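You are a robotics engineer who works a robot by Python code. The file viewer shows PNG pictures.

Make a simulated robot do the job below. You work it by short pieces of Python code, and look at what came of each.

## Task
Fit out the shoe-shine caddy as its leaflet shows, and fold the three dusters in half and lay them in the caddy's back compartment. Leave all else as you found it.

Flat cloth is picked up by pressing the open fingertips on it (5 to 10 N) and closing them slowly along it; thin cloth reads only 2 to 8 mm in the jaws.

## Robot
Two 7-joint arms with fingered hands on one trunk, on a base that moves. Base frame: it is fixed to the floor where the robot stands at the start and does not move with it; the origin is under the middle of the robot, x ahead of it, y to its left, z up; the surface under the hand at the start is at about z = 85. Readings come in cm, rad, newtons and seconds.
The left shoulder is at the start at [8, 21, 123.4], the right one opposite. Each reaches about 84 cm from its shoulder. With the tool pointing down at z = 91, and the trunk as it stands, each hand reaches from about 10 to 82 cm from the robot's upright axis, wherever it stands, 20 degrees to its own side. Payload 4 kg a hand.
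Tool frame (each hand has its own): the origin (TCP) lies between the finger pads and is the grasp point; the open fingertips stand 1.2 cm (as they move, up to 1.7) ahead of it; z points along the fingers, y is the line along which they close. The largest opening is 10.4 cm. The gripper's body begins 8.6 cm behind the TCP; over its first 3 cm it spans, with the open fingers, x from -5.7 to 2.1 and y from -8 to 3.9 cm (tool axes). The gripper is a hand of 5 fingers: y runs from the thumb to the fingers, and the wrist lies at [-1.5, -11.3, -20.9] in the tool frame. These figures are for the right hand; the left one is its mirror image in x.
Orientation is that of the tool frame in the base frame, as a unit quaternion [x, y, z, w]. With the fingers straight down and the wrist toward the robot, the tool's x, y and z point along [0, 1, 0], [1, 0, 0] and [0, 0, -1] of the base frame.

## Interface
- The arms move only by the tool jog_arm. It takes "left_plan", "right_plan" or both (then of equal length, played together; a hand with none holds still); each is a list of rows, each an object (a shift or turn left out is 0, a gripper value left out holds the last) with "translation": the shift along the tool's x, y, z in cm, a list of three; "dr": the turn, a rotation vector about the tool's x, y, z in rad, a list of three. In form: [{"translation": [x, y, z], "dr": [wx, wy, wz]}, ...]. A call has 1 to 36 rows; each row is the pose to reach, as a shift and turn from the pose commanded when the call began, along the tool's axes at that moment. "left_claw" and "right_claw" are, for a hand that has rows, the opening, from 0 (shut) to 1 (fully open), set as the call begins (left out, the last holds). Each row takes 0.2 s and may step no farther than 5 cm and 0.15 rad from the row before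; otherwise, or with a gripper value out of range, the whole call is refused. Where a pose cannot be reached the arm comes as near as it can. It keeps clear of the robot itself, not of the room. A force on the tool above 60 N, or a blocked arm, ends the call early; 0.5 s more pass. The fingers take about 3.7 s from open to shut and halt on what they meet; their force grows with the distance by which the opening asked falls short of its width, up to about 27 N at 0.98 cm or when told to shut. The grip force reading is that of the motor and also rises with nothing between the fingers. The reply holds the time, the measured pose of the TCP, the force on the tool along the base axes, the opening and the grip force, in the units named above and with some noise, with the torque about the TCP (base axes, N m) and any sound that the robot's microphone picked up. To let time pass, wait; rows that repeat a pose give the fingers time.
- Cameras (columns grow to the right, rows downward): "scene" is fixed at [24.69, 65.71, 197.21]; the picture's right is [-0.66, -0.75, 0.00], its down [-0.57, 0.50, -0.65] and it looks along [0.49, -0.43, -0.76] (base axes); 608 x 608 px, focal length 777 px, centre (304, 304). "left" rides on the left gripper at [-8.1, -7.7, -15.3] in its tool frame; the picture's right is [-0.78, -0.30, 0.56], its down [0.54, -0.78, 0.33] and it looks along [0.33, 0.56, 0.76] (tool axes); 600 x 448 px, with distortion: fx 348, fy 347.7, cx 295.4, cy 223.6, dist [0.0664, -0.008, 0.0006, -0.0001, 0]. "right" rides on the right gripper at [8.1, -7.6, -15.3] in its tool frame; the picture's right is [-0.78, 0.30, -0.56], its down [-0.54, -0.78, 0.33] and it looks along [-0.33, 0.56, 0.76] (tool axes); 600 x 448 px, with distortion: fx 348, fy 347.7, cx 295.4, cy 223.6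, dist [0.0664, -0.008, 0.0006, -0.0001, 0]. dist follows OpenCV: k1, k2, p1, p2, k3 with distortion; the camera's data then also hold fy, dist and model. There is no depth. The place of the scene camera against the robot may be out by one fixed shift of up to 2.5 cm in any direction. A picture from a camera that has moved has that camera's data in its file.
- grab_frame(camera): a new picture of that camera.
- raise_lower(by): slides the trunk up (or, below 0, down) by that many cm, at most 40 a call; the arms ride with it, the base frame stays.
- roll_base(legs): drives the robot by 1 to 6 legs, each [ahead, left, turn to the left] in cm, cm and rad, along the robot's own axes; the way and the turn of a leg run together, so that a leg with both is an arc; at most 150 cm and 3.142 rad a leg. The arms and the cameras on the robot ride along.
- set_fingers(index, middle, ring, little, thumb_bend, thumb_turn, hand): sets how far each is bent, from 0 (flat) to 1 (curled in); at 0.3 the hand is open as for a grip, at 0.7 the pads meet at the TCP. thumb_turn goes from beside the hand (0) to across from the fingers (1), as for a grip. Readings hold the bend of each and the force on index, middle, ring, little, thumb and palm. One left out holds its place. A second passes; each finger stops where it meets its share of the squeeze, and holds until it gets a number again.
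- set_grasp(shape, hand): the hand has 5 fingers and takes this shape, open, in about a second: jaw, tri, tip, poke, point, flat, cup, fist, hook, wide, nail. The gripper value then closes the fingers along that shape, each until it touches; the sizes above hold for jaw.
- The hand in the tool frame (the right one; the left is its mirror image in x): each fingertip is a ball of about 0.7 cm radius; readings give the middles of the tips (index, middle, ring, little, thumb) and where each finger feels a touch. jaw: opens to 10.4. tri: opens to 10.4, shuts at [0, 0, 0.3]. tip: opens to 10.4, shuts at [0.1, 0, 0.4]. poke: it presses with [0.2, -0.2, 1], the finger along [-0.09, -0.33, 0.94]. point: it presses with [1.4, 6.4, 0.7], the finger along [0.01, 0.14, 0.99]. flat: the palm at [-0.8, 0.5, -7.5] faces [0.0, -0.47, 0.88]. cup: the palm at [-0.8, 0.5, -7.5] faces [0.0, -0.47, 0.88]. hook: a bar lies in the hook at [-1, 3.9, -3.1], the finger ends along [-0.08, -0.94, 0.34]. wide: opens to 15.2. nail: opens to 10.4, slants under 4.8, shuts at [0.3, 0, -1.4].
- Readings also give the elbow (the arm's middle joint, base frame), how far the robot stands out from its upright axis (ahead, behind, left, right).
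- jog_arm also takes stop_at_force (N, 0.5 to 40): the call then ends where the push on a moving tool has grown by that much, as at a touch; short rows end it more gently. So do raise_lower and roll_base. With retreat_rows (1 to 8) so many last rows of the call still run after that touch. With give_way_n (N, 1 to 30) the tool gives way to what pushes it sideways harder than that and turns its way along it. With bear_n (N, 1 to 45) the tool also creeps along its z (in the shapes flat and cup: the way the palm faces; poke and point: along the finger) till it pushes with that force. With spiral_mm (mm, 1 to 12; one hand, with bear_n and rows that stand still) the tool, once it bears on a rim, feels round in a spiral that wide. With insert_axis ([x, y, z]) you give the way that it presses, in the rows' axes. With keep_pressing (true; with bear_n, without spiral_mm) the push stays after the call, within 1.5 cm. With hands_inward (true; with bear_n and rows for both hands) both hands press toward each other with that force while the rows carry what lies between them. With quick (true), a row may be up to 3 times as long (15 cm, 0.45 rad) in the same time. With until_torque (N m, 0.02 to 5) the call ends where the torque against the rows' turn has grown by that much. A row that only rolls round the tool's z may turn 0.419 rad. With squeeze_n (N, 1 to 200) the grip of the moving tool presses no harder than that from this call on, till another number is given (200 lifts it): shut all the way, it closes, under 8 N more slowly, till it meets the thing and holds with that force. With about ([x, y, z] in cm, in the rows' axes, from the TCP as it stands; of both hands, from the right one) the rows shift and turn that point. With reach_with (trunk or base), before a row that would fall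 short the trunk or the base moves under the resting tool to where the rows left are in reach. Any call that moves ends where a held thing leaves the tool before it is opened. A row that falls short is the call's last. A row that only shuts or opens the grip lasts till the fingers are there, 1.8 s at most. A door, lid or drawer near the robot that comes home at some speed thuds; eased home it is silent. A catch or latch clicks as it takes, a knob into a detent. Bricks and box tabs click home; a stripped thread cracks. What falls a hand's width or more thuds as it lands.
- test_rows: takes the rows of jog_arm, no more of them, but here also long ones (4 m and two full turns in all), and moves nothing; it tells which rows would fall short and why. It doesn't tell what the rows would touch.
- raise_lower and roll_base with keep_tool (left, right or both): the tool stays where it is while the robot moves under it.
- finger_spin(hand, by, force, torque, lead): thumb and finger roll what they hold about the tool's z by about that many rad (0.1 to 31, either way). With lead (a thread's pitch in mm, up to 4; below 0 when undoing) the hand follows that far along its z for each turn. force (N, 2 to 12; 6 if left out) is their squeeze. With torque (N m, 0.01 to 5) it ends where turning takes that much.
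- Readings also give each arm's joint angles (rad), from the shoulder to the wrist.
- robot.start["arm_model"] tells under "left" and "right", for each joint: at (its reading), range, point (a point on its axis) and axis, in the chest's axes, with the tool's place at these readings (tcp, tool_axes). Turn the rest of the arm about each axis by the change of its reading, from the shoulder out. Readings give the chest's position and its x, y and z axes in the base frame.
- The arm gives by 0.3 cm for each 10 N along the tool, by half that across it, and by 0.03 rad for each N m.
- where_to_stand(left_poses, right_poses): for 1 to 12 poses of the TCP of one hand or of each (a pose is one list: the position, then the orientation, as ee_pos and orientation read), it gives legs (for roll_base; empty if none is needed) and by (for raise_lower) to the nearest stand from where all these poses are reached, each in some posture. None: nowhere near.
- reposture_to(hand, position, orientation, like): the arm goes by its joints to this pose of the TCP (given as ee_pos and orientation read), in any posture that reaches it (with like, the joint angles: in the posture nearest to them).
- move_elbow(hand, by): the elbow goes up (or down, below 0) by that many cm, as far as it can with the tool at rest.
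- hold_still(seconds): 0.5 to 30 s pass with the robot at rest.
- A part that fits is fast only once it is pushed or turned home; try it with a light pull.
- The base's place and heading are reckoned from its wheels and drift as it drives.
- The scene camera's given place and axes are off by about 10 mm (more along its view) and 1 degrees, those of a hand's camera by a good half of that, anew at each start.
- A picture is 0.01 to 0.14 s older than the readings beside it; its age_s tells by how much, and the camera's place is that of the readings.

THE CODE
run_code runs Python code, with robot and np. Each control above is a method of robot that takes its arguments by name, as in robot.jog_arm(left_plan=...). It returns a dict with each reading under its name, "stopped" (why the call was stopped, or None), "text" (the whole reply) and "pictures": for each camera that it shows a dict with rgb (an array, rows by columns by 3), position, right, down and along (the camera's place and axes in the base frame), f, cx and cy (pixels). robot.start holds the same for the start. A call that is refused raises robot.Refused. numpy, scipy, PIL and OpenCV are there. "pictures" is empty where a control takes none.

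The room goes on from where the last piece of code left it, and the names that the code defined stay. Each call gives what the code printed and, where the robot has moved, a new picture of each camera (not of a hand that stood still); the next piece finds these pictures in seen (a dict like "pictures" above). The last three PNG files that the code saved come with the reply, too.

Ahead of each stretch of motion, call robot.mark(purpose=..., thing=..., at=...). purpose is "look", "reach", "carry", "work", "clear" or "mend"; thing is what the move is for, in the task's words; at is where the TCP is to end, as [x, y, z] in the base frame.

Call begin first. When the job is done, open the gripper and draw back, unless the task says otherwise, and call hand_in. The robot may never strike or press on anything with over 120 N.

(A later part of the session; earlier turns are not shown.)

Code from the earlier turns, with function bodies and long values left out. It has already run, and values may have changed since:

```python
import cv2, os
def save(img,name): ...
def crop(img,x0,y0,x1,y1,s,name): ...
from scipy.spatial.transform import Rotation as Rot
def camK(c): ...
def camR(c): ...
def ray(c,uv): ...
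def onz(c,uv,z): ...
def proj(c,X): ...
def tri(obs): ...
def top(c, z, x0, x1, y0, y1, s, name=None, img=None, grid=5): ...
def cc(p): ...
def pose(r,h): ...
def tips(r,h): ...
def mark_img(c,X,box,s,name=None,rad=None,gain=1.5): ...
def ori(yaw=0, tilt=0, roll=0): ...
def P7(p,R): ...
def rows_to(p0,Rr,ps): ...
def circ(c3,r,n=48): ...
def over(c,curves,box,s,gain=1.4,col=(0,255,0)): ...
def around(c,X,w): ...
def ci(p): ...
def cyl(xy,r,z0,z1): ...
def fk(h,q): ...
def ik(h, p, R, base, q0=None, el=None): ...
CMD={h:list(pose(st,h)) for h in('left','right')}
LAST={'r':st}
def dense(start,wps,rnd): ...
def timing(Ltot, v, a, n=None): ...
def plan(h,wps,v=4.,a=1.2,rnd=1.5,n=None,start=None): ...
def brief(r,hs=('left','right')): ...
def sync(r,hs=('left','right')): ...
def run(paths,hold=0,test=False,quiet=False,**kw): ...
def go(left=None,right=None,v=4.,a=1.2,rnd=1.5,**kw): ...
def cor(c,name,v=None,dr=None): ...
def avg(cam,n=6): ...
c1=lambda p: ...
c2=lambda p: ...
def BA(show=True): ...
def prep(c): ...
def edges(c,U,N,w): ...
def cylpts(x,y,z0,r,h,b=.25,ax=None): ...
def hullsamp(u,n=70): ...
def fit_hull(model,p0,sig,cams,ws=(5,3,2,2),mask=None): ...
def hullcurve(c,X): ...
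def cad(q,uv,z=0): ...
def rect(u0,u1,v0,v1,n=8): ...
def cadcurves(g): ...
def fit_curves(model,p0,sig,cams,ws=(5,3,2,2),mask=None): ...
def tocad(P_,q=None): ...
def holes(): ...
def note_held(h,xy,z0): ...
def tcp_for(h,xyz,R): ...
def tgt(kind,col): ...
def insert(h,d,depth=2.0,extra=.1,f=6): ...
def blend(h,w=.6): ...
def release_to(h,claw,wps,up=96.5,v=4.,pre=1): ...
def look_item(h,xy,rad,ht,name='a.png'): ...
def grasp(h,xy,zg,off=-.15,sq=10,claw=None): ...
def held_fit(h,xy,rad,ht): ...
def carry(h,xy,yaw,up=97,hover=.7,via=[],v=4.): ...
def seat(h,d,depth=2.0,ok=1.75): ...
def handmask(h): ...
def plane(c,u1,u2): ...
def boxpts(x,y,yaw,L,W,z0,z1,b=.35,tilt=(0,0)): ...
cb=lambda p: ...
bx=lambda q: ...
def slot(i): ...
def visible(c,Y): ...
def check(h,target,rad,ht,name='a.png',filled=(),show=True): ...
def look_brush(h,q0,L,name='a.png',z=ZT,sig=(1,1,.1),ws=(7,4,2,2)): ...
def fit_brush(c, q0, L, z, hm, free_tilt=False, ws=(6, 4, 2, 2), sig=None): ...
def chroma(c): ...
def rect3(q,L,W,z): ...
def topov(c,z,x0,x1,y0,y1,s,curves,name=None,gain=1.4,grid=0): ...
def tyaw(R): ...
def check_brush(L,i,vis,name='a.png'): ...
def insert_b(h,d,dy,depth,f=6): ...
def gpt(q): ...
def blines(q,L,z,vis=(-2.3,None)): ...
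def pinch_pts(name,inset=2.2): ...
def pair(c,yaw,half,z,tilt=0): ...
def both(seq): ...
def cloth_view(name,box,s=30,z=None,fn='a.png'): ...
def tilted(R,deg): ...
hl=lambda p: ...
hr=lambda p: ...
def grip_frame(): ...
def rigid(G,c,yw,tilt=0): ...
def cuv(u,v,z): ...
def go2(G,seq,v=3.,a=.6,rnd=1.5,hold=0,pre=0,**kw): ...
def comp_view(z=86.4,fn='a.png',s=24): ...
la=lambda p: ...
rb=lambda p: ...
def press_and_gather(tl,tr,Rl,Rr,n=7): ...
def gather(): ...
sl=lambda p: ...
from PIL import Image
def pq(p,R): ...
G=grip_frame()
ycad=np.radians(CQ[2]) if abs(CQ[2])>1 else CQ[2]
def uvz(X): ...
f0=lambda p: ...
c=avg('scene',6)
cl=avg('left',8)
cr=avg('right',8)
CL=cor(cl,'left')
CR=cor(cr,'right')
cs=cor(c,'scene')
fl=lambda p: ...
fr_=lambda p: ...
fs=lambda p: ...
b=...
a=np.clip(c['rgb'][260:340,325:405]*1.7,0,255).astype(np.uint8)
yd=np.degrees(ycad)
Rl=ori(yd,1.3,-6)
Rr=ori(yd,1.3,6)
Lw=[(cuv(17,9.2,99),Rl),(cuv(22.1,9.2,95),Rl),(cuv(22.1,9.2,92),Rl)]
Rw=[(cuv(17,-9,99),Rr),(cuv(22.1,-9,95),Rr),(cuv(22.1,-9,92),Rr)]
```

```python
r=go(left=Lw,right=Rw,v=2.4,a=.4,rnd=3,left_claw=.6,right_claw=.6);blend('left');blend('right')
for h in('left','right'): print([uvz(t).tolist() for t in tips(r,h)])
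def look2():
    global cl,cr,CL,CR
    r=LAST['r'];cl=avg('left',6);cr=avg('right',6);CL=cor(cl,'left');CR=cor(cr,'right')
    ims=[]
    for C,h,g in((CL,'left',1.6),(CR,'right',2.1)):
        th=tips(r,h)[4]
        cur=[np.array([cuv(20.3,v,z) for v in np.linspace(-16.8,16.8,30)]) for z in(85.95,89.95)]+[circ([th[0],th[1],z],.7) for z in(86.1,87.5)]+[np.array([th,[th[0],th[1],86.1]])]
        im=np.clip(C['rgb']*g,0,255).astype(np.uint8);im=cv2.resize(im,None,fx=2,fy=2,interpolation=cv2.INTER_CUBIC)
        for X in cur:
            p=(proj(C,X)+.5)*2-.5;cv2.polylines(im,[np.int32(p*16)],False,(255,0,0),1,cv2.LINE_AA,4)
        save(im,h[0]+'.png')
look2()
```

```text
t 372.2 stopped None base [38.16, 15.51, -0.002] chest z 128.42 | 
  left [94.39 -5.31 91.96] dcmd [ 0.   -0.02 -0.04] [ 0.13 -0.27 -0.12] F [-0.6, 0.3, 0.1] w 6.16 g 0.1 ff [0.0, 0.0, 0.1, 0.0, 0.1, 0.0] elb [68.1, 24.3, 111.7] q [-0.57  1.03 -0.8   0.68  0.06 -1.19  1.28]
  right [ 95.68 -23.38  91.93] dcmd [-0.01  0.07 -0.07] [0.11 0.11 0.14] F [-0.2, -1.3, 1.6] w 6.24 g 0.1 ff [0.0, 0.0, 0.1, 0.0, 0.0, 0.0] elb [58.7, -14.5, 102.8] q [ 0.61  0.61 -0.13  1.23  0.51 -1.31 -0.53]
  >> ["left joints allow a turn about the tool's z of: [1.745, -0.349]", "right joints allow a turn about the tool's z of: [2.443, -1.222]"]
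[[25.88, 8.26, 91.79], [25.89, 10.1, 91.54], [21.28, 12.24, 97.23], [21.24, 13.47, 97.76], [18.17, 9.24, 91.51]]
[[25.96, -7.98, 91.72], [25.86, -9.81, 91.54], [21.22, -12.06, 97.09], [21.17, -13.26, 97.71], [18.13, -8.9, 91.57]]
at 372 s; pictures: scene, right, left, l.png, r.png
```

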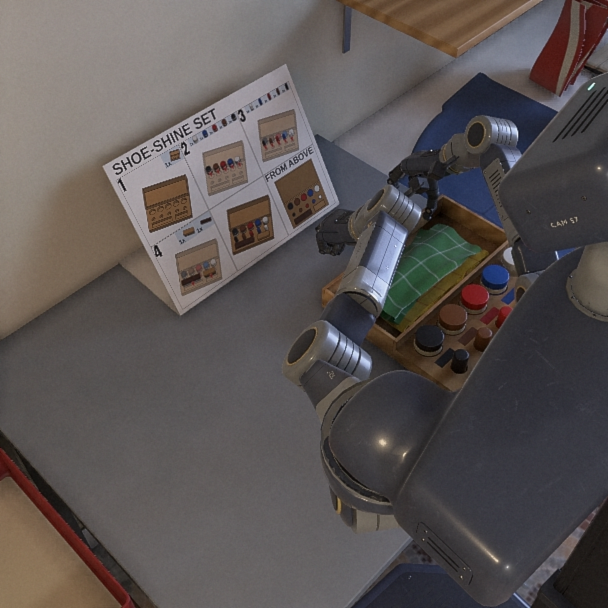

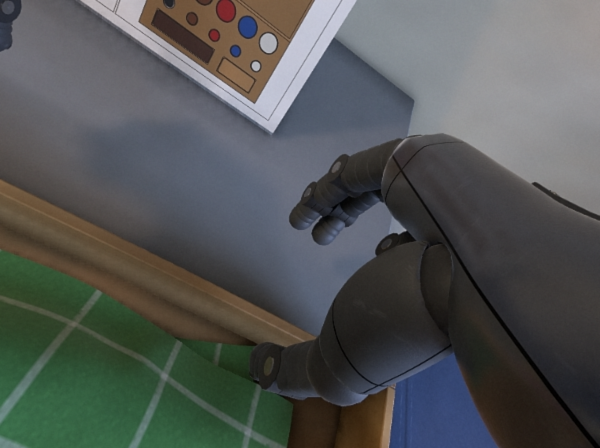

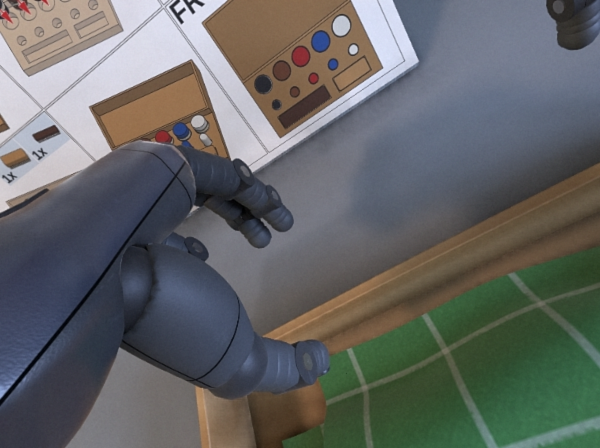

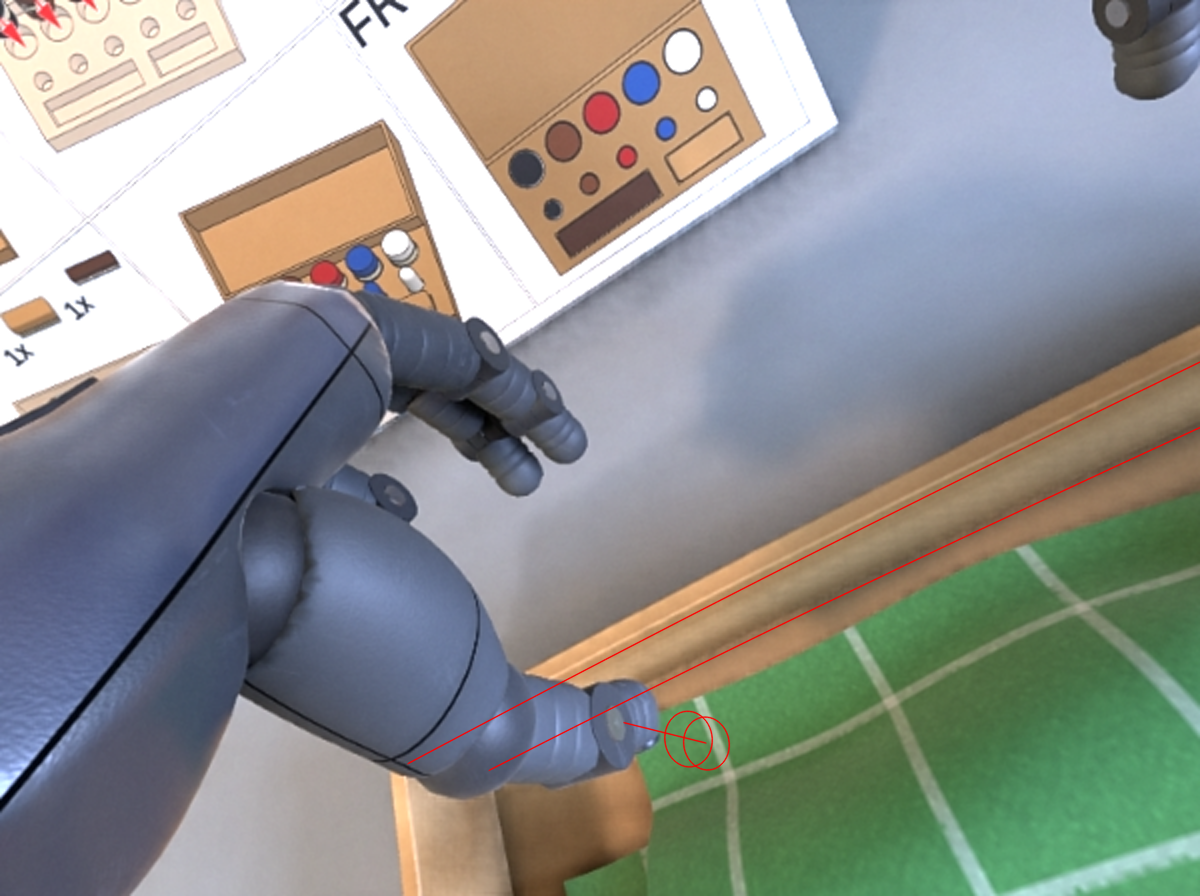

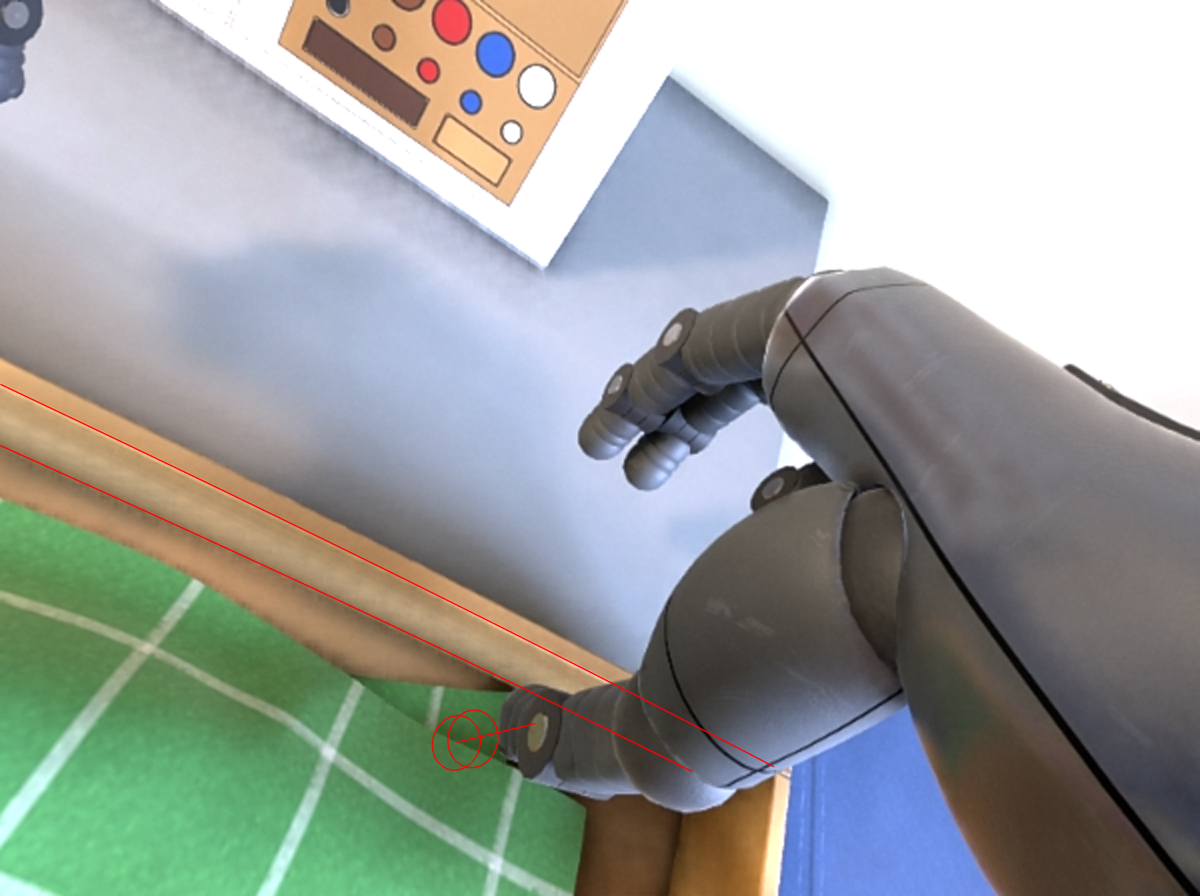

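```python
def oldcam(C,h,p_old,R_old):
    p,R=pose(LAST['r'],h);D=R_old@R.T;o=dict(C);o['position']=np.array(p_old)+D@(np.array(C['position'])-p)
    for k in('right','down','along'): o[k]=D@np.array(C[k])
    return o
W0=rigid(G,cuv(6.5,0,102),ycad,4)
CRo=oldcam(CR,'right',[80.14,-25.15,102.12],Rot.from_rotvec(np.radians([-.25,-.11,.12])).as_matrix()@W0['right'][1])
CLo=oldcam(CL,'left',[78.8,-6.1,101.89],Rot.from_rotvec(np.radians([.03,-.14,.22])).as_matrix()@W0['left'][1])
h2=lambda p:(np.array(p,float)+.5)/2-.5
for n,a,b in[('top e L5',(1033,682),(516,770)),('top e L4',(867,577),(357,682)),('top e L3',(708,452),(198,581)),('bot e L5',(948,606),(438,688)),('top R',(1103,742),(585,808)),('top1 L5',(1014,737),(495,858)),('top1 L4',(855,606),(329,754))]:
    X,e=tri([(CRo,fr_(a)),(CR,h2(b))]);print(n,uvz(X),e)
    if n=='bot e L5': print('  bot corner at same z',uvz(onz(CRo,np.array([fr_((1025,630))]),X[2])[0]))
for n,a,b in[('top e L1',(280,563),(699,698)),('top e L2',(449,472),(849,628)),('top e L3',(634,370),(1021,547)),('top1 L1',(302,622),(730,780)),('bot L',(122,737),(565,881))]:
    X,e=tri([(CLo,fl(a)),(CL,h2(b))]);print(n,uvz(X),e)
print([uvz(x) for x in onz(CR,np.array([h2((300,524)),h2((600,672))]),89.95)],[uvz(x) for x in onz(CL,np.array([h2((600,655)),h2((900,505))]),89.95)])
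```

```text
top e L5 [ 17.92 -10.51  87.16] [0.02, 0.02]
top e L4 [18.47 -5.61 86.23] [0.0, 0.0]
top e L3 [19.25 -0.71 85.87] [0.01, 0.01]
bot e L5 [19.23 -7.8  86.08] [0.01, 0.01]
  bot corner at same z [20.   -9.96 86.08]
top R [ 17.85 -13.05  86.74] [0.02, 0.02]
top1 L5 [ 15.82 -10.54  87.73] [0.03, 0.03]
top1 L4 [16.49 -5.62 87.77] [0.0, 0.0]
top e L1 [19.21  8.73 86.63] [0.04, 0.04]
top e L2 [19.18  3.91 86.71] [0.08, 0.08]
top e L3 [19.26 -0.89 86.68] [0.11, 0.11]
top1 L1 [16.87  8.59 87.21] [0.03, 0.03]
bot L [16.28 14.17 87.18] [0.03, 0.03]
[array([20.38, -2.28, 89.95]), array([ 20.42, -10.82,  89.95])] [array([20.47,  9.96, 89.95]), array([20.38,  1.3 , 89.95])]
at 372 s; pictures: none, as the robot has not moved
```

```python
r=LAST['r']
for C,h,px,xs in((CL,'left',[(393,493),(412,517),(545,392),(487,342)],[1.7,2.3,-1.4,-1.4]),(CR,'right',[(775,486),(755,505)],[-1.7,-2.3])):
    p,R=pose(r,h);o=R.T@(np.array(C['position'])-p)
    for q,x in zip(px,xs):
        d=R.T@ray(C,h2(q))[0];t=(x-o[0])/d[0];print(h,q,np.round(o+t*d,2))
c=avg('scene',8);cs=cor(c,'scene')
im=np.clip(c['rgb']*2,0,255).astype(np.uint8)
x0,y0,n,k=300,195,80,12
im=cv2.resize(im[y0:y0+n,x0:x0+n],None,fx=k,fy=k,interpolation=cv2.INTER_CUBIC)
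p,R=pose(r,'left')
for y in(-2,0,2,4):
    X=np.array([p+R@np.array([4.3,y,z]) for z in(-8,-2)]);q=(proj(cs,X)-[x0,y0]+.5)*k;cv2.polylines(im,[np.int32(q)],False,(255,0,0),1)
for z in(-8,-6,-4,-2):
    X=np.array([p+R@np.array([4.3,y,z]) for y in(-2,4)]);q=(proj(cs,X)-[x0,y0]+.5)*k;cv2.polylines(im,[np.int32(q)],False,(255,0,0),1)
save(im,'s.png')
```

```text
left (393, 493) [ 1.7   2.14 -4.12]
left (412, 517) [ 2.3   2.17 -2.94]
left (545, 392) [-1.4   4.98 -0.66]
left (487, 342) [-1.4   5.57 -2.97]
right (775, 486) [-1.7   2.13 -4.08]
right (755, 505) [-2.3   2.37 -2.81]
at 372 s; pictures: s.png
```

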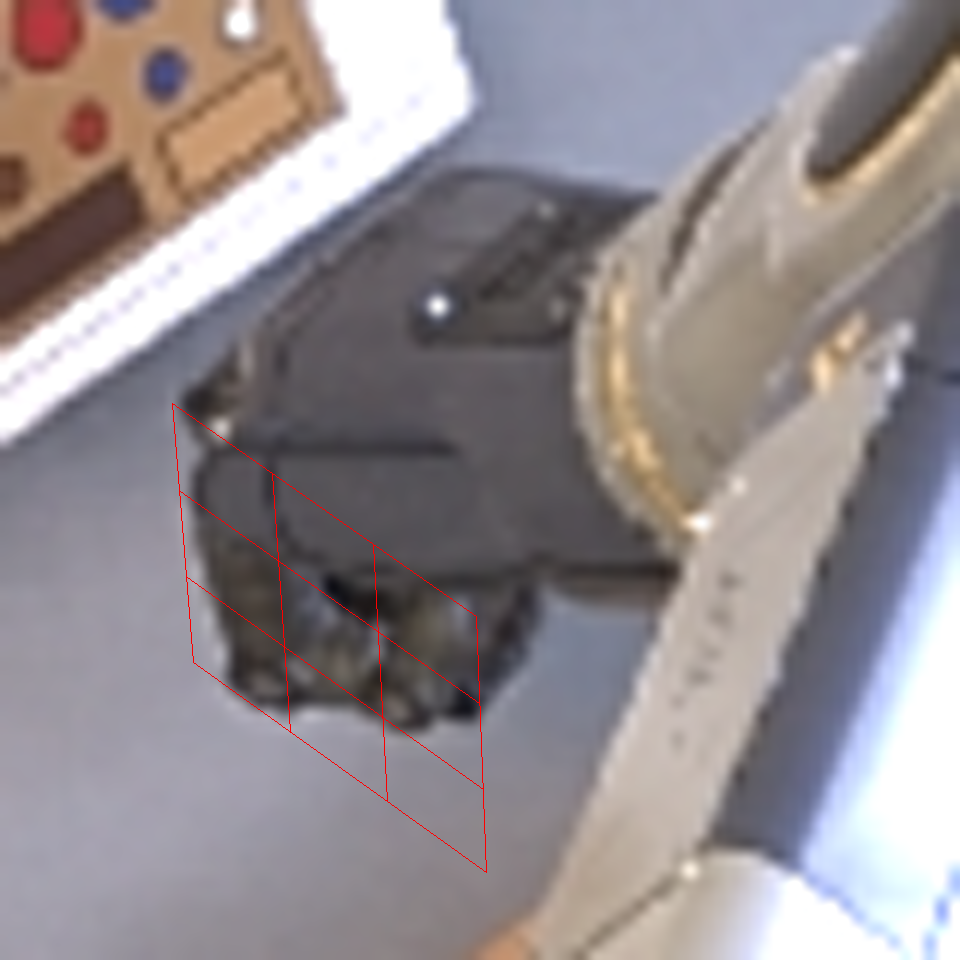

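```python
robot.mark(purpose='mend',thing='green duster',at=cuv(22.8,9.3,87).tolist())
Rl=ori(yd,1.3,-4.5)
T={'left':cuv(22.8,9.35,87.45),'right':cuv(22.95,-9.3,87.35)};RR={'left':Rl,'right':Rr}
r=go(left=[(T['left']+[0,0,2.8],Rl),(T['left'],Rl)],right=[(T['right']+[0,0,2.8],Rr),(T['right'],Rr)],v=.7,a=.3,rnd=.5,left_claw=.72,stop_at_force=8);blend('left');blend('right')
r=run({h:[tuple(CMD[h])]*6 for h in T},bear_n=5)
for h in('left','right'): print([uvz(t).tolist() for t in tips(r,h)])
look2()
```

```text
t 374.8 stopped None base [38.16, 15.51, -0.002] chest z 128.42 | 
  left [95.02 -5.11 87.44] dcmd [-0.05 -0.02 -0.01] [-0.1   0.31 -0.17] F [0.8, 1.7, 2.7] w 7.62 g 0.0 ff [0.1, 0.0, 0.0, 0.0, 0.0, 0.0] elb [67.3, 22.9, 111.9] q [-0.64  1.03 -0.8   0.48  0.05 -1.05  1.3 ]
  right [ 96.49 -23.73  87.44] dcmd [-0.07 -0.04  0.09] [0.04 0.02 0.14] F [-1.4, 0.6, -0.1] w 6.24 g 0.1 ff [0.0, 0.1, 0.0, 0.0, 0.0, 0.1] elb [58.6, -14.2, 102.6] q [ 0.6   0.6  -0.13  1.09  0.53 -1.18 -0.6 ]
  >> ["left joints allow a turn about the tool's z of: [1.396, -0.175]", "right joints allow a turn about the tool's z of: [2.269, -1.047]"]
t 376.2 stopped None base [38.16, 15.51, -0.002] chest z 128.43 | 
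  left [95.06 -5.14 87.15] dcmd [ 0.02 -0.04 -0.29] [-0.2   0.12 -0.07] F [0.6, -0.1, 5.5] w 7.56 g 0.0 ff [0.0, 0.0, 0.1, 0.0, 0.1, 0.0] elb [67.31, 22.7, 112.0] q [-0.64  1.04 -0.79  0.46  0.06 -1.03  1.3 ]
  right [ 96.49 -23.68  87.02] dcmd [-0.03  0.03 -0.38] [0.01 0.17 0.06] F [-0.7, -1.1, 4.7] w 6.22 g 0.0 ff [0.0, 0.1, 0.1, 0.1, 0.1, 0.0] elb [58.7, -14.2, 102.6] q [ 0.6   0.6  -0.13  1.07  0.53 -1.16 -0.61]
  >> ["left joints allow a turn about the tool's z of: [1.396, -0.175]", "right joints allow a turn about the tool's z of: [2.269, -1.047]"]
[[27.28, 8.38, 86.85], [27.24, 10.2, 86.74], [22.02, 12.26, 92.49], [21.99, 13.47, 93.04], [18.14, 9.26, 86.73]]
[[26.75, -8.33, 86.8], [26.64, -10.17, 86.63], [22.01, -12.41, 92.18], [21.96, -13.61, 92.81], [19.01, -9.25, 86.58]]
at 376 s; pictures: scene, right, left, l.png, r.png
```

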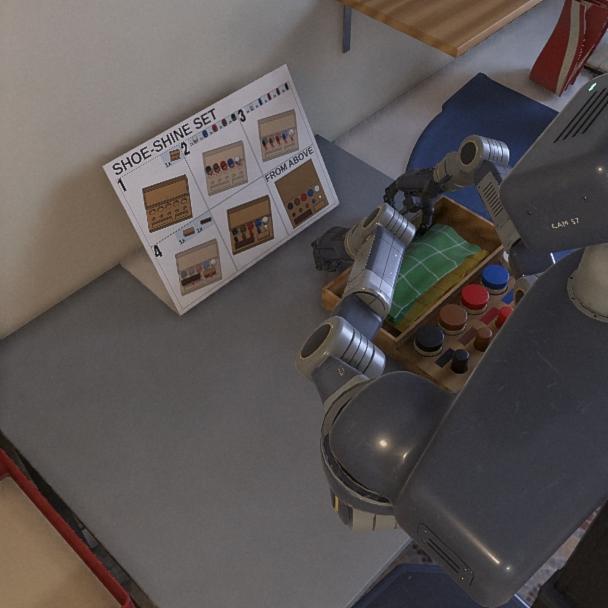

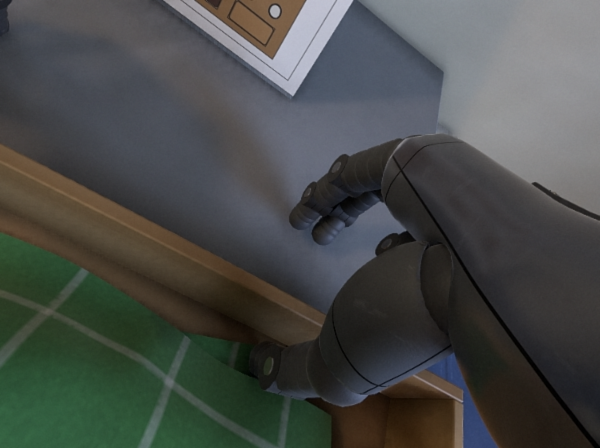

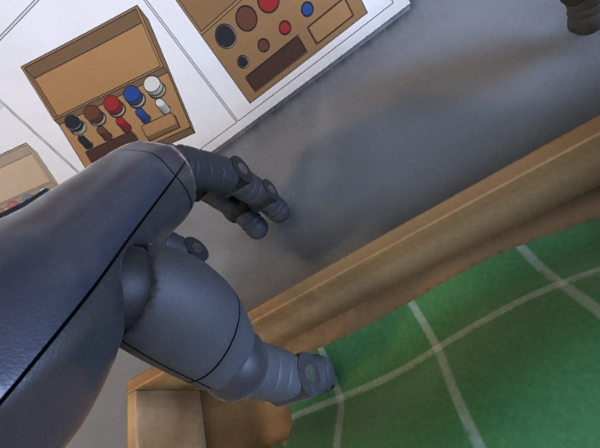

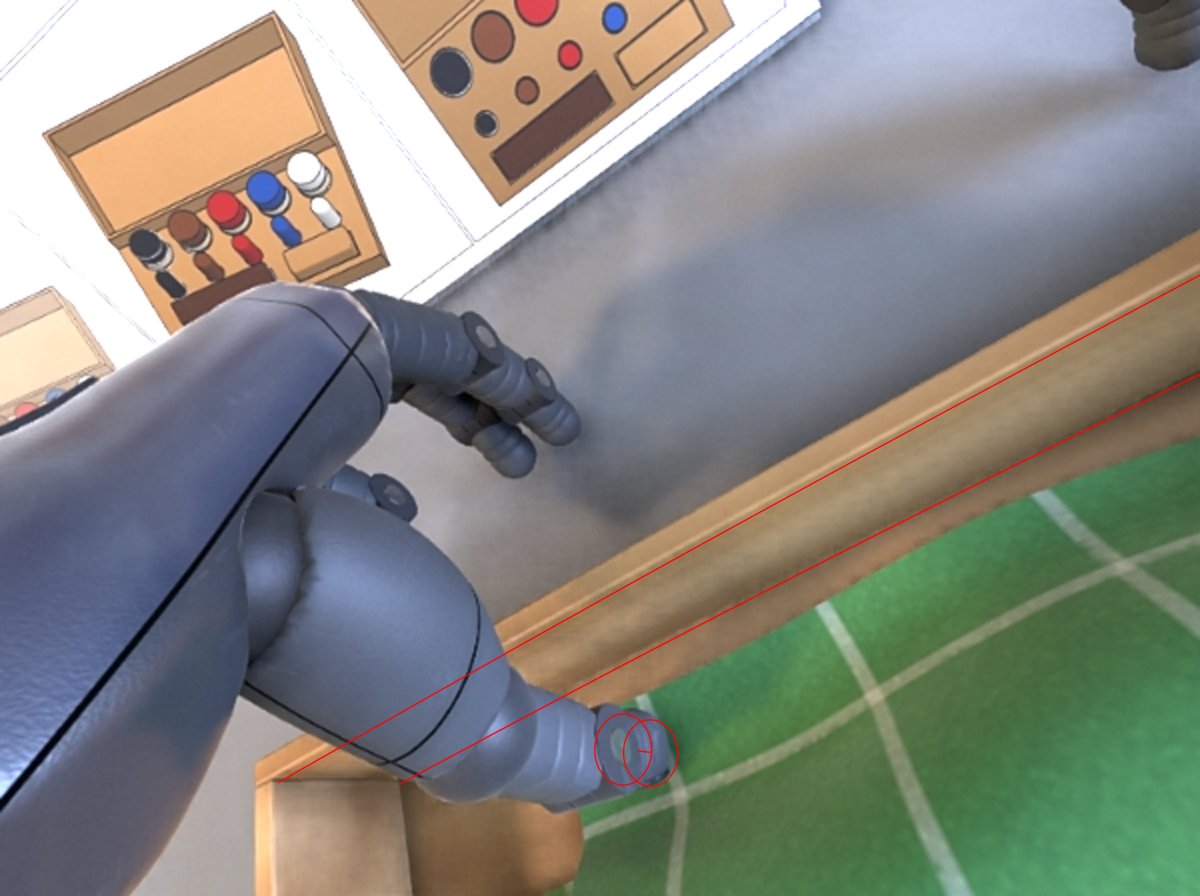

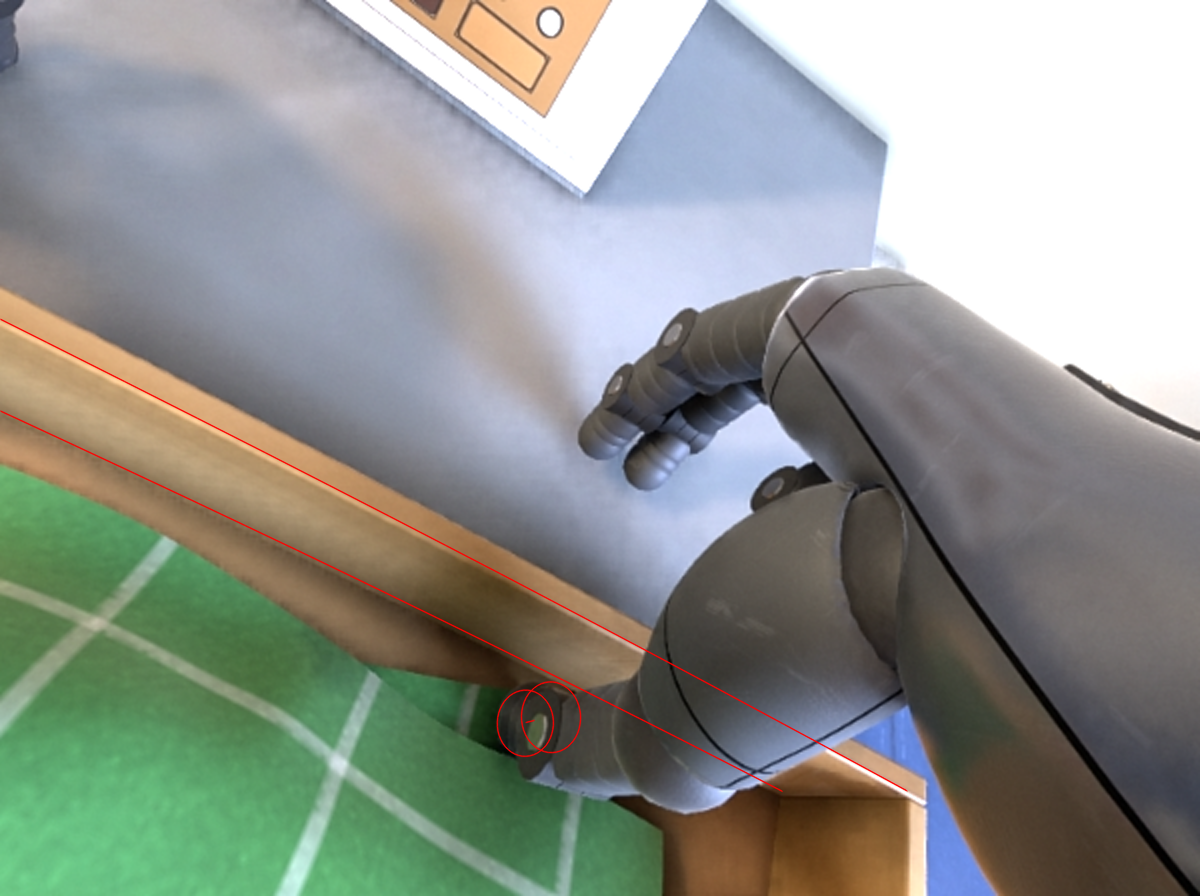

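```python
eu=cuv(1,0,0)-cuv(0,0,0);ev=cuv(0,1,0)-cuv(0,0,0)
D={'left':-1.2*eu+2.5*ev,'right':-.3*eu-1.7*ev}
robot.mark(purpose='mend',thing='green duster',at=(CMD['left'][0]+D['left']).tolist())
r=run({h:plan(h,[(CMD[h][0]+D[h],CMD[h][1])],v=.35,a=.3,n=9) for h in D},bear_n=5)
for h in('left','right'): print([uvz(t).tolist() for t in tips(r,h)])
look2()
c=avg('scene',6)
a=np.clip(c['rgb'][190:360,330:530]*1.5,0,255).astype(np.uint8)
Image.fromarray(a).resize((1000,850),Image.BICUBIC).save('s.png')
```

```text
t 378.5 stopped None base [38.16, 15.51, -0.002] chest z 128.43 | 
  left [93.7  -2.91 87.12] dcmd [ 0.02 -0.18 -0.03] [-0.17  0.32 -0.01] F [1.9, -2.0, 5.1] w 7.73 g 0.1 ff [0.1, 0.0, 0.5, 0.1, 0.0, 0.0] elb [67.1, 25.9, 109.6] q [-0.54  0.94 -0.81  0.68  0.02 -1.13  1.29]
  right [ 96.44 -25.22  87.07] dcmd [0.13 0.18 0.05] [-0.16  0.   -0.16] F [0.8, 2.0, 7.2] w 6.5 g 0.1 ff [0.0, 0.0, 0.0, 0.1, 0.0, 0.0] elb [59.0, -14.8, 103.0] q [ 0.62  0.63 -0.12  1.03  0.54 -1.16 -0.64]
  >> ["left joints allow a turn about the tool's z of: [1.745, -0.524]", "right joints allow a turn about the tool's z of: [2.269, -0.873]"]
[[26.08, 10.7, 86.8], [26.04, 12.52, 86.68], [20.86, 14.6, 92.46], [20.82, 15.81, 93.01], [16.94, 11.58, 86.73]]
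[[26.59, -9.88, 86.85], [26.48, -11.71, 86.68], [21.84, -13.93, 92.24], [21.79, -15.12, 92.87], [18.9, -10.84, 86.56]]
at 379 s; pictures: scene, right, left, l.png, r.png, s.png
```

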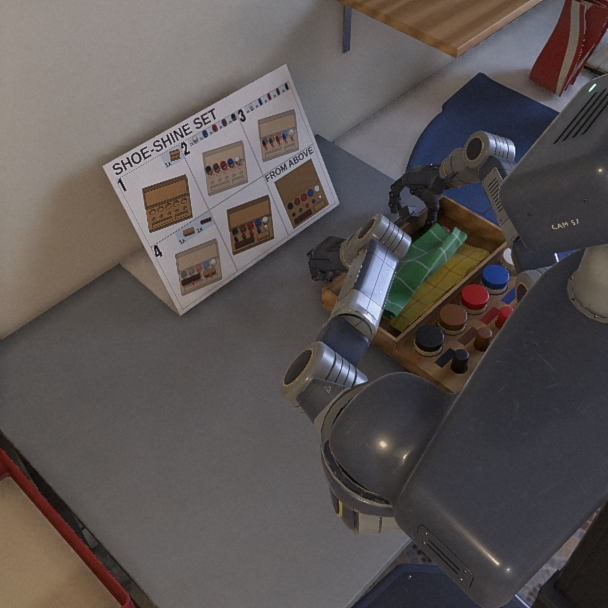

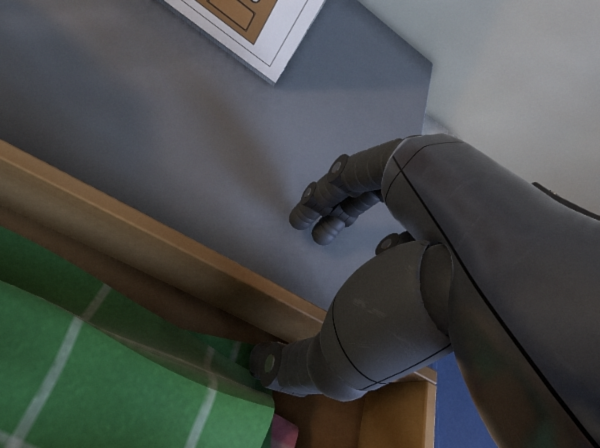

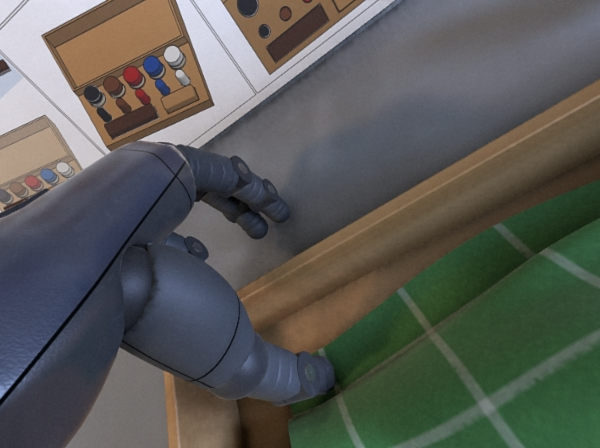

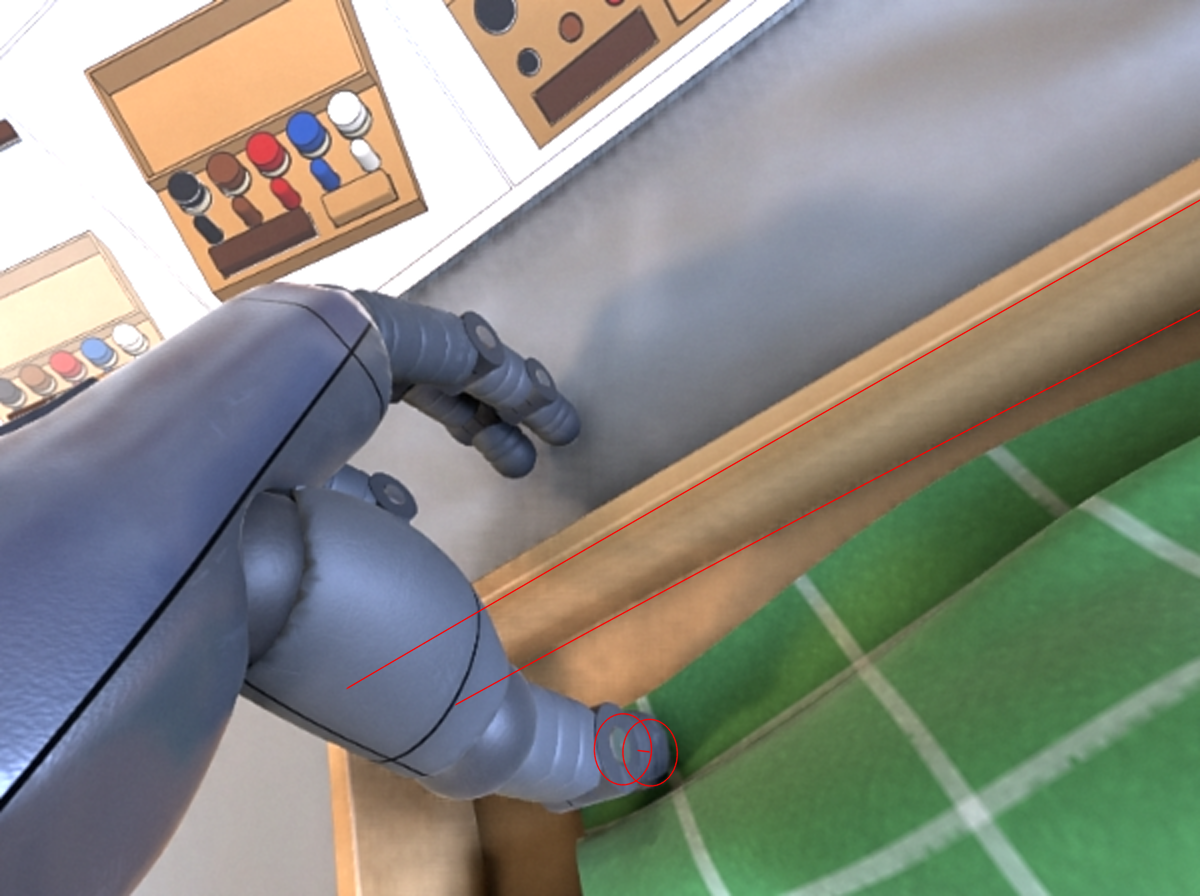

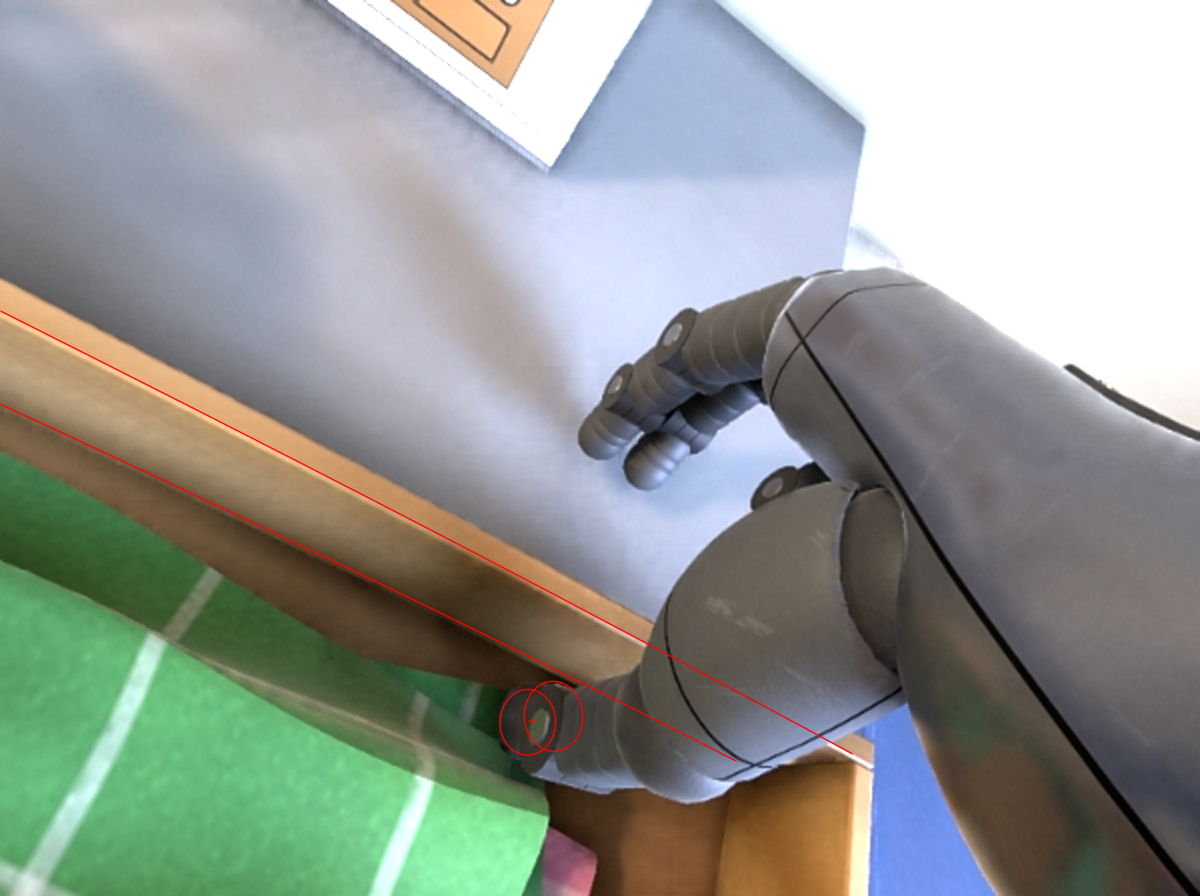

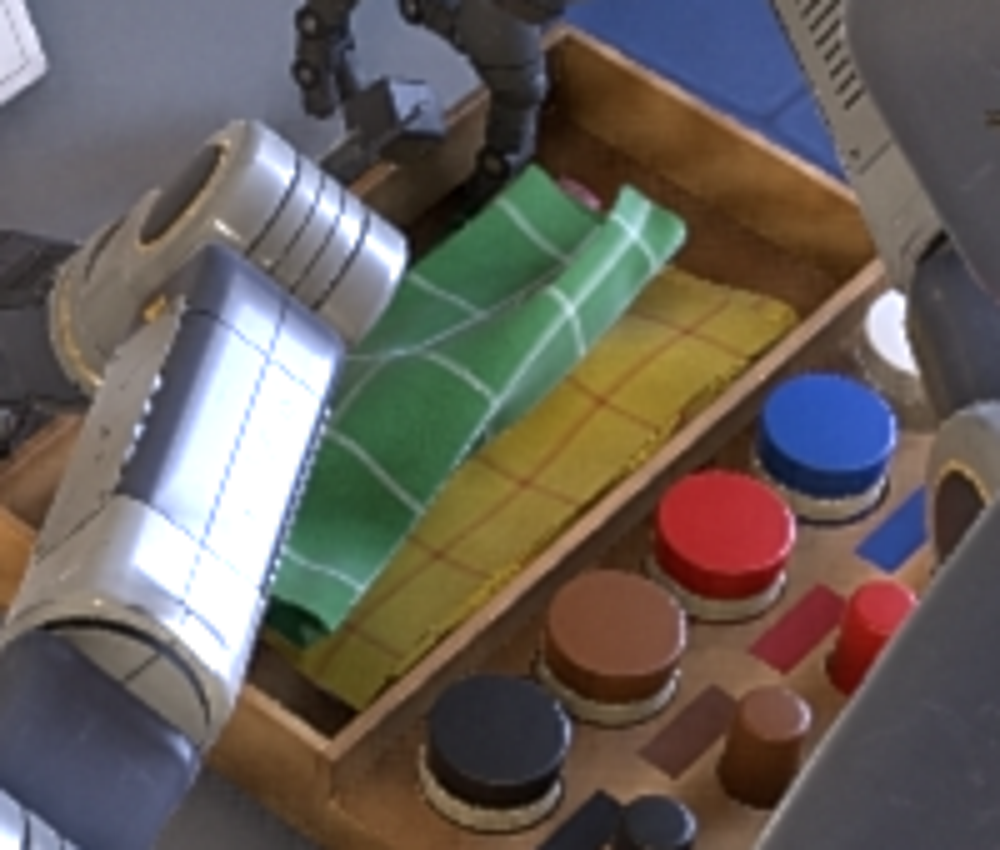

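```python
robot.mark(purpose='clear',thing='green duster',at=cuv(9,10,101).tolist())
Rl=ori(yd,3,-3);Rr=ori(yd,3,3)
r=go(left=[(CMD['left'][0]+[0,0,8],CMD['left'][1]),(cuv(9,10,101),Rl)],right=[(CMD['right'][0]+[0,0,8],CMD['right'][1]),(cuv(9,-10,101),Rr)],v=2,a=.4,rnd=3)
def look3(z=88.5):
    global cl,cr,CL,CR,cs,c
    cl=avg('left',8);cr=avg('right',8);CL=cor(cl,'left');CR=cor(cr,'right')
    comp_view(z)
    c=avg('scene',6);cs=cor(c,'scene')
    a=np.clip(c['rgb'][190:360,320:520]*1.5,0,255).astype(np.uint8)
    Image.fromarray(a).resize((1000,850),Image.BICUBIC).save('s.png')
look3()
```

```text
t 382.4 stopped None base [38.16, 15.51, -0.002] chest z 128.38 | 
  left [ 81.15  -5.39 100.37] dcmd [-0.11  0.04 -0.63] [ 0.15 -0.46  0.05] F [1.5, 1.0, 0.8] w 7.14 g 0.0 ff [0.0, 0.0, 0.1, 0.0, 0.0, 0.1] elb [66.3, 24.3, 109.6] q [-0.62  0.94 -0.84  1.24 -0.04 -1.75  1.36]
  right [ 82.55 -25.51 100.53] dcmd [-0.14 -0.13 -0.47] [ 0.15 -0.18 -0.21] F [1.4, -1.3, -0.6] w 6.19 g 0.2 ff [0.0, 0.1, 0.0, 0.0, 0.0, 0.1] elb [53.9, -13.6, 100.6] q [ 0.81  0.45 -0.05  1.79  0.56 -1.73 -0.58]
  >> ["left joints allow a turn about the tool's z of: [2.967, -1.222]", "right joints allow a turn about the tool's z of: [1.92, -2.967]"]
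at 382 s; pictures: scene, right, left, a.png, s.png
```

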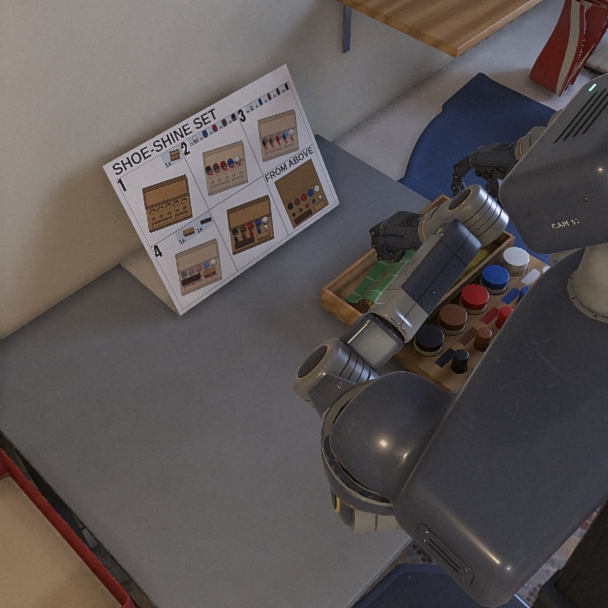

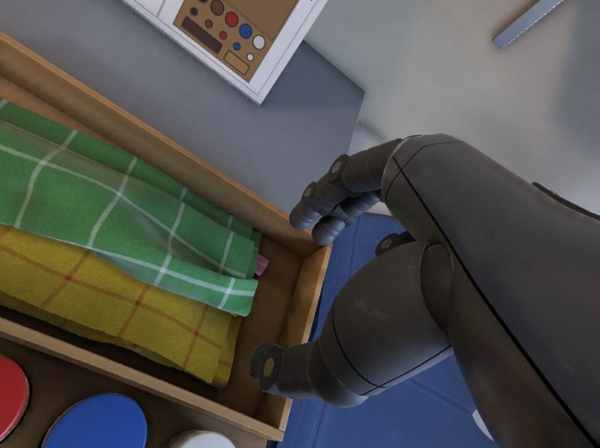

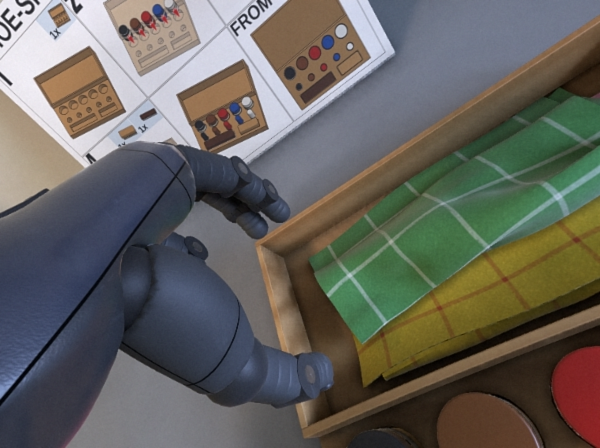

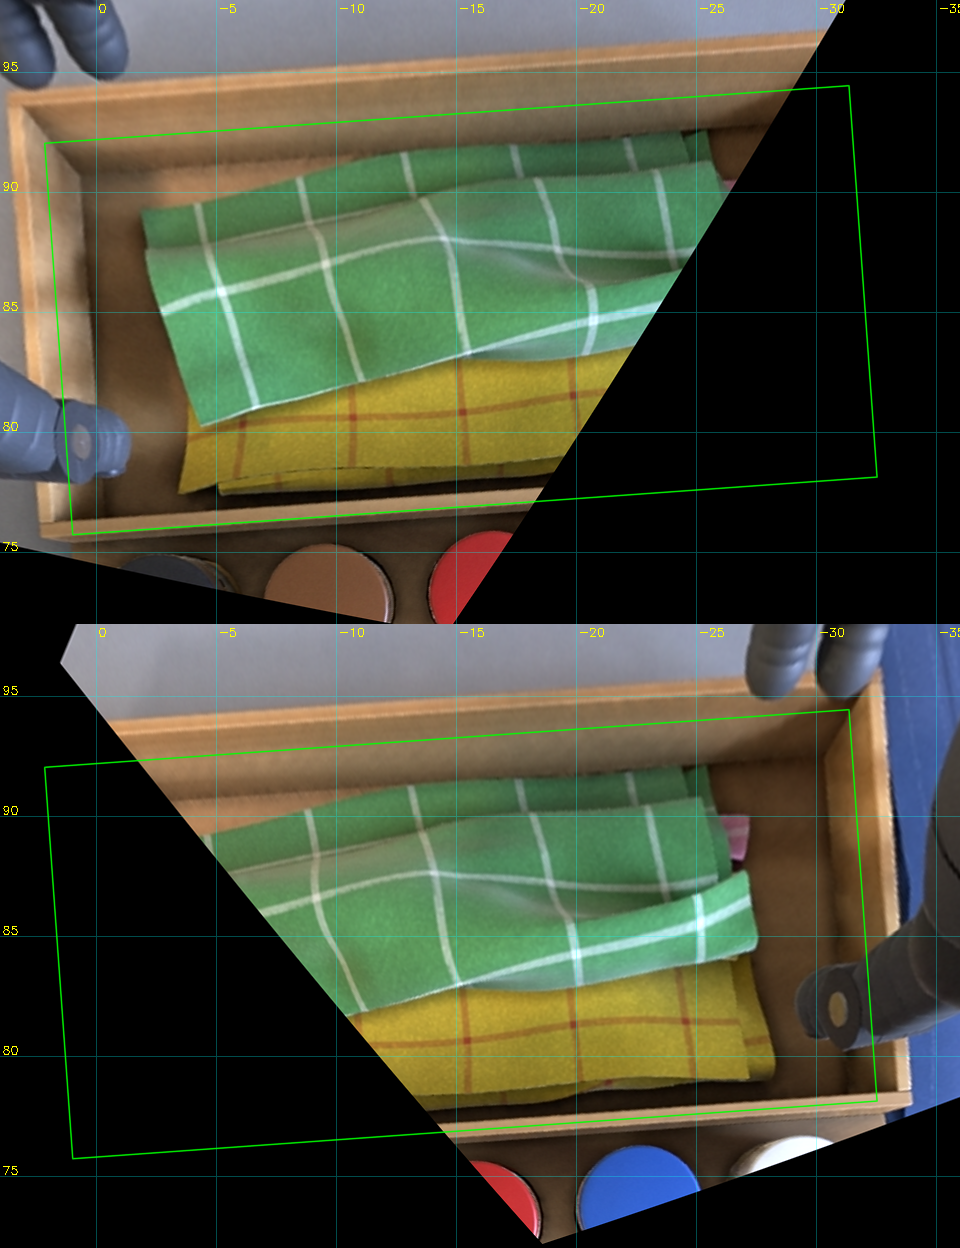

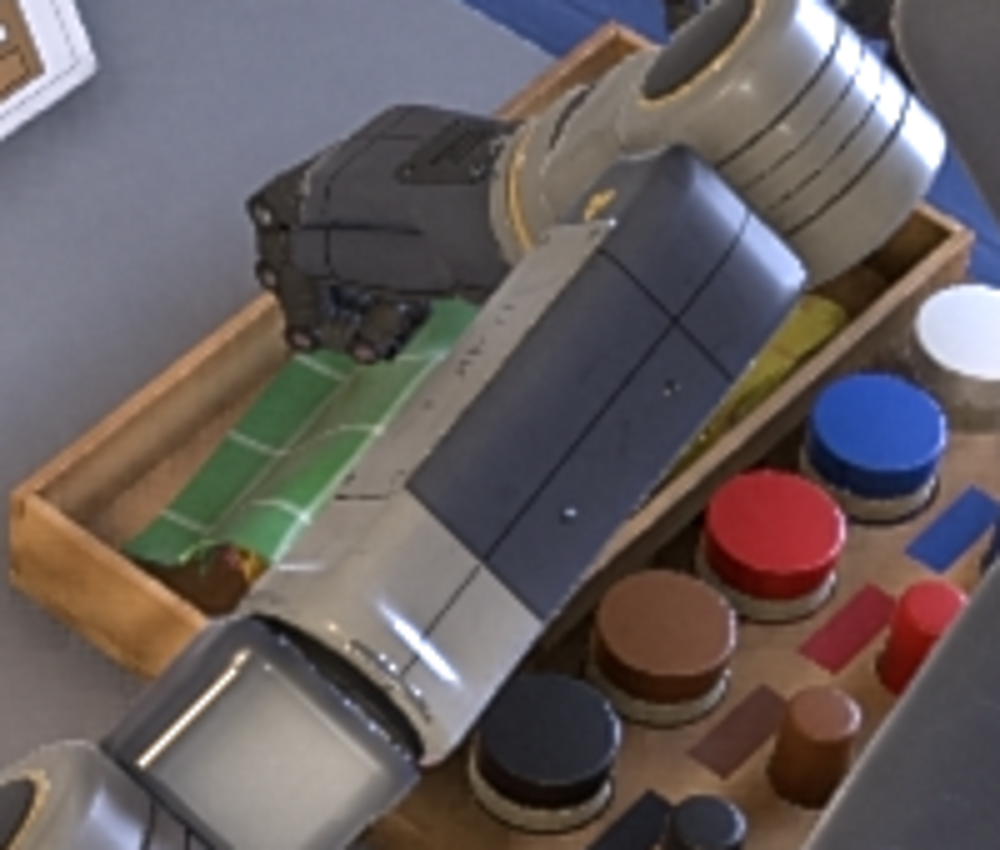

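```python
a=np.clip(cl['rgb'][80:400,280:600]*1.7,0,255).astype(np.uint8);b=np.clip(cr['rgb'][70:390,0:320]*2.2,0,255).astype(np.uint8)
Image.fromarray(a).resize((1280,1280),Image.BICUBIC).save('l.png');Image.fromarray(b).resize((1280,1280),Image.BICUBIC).save('r.png')
```

```text
at 382 s; pictures: l.png, r.png
```

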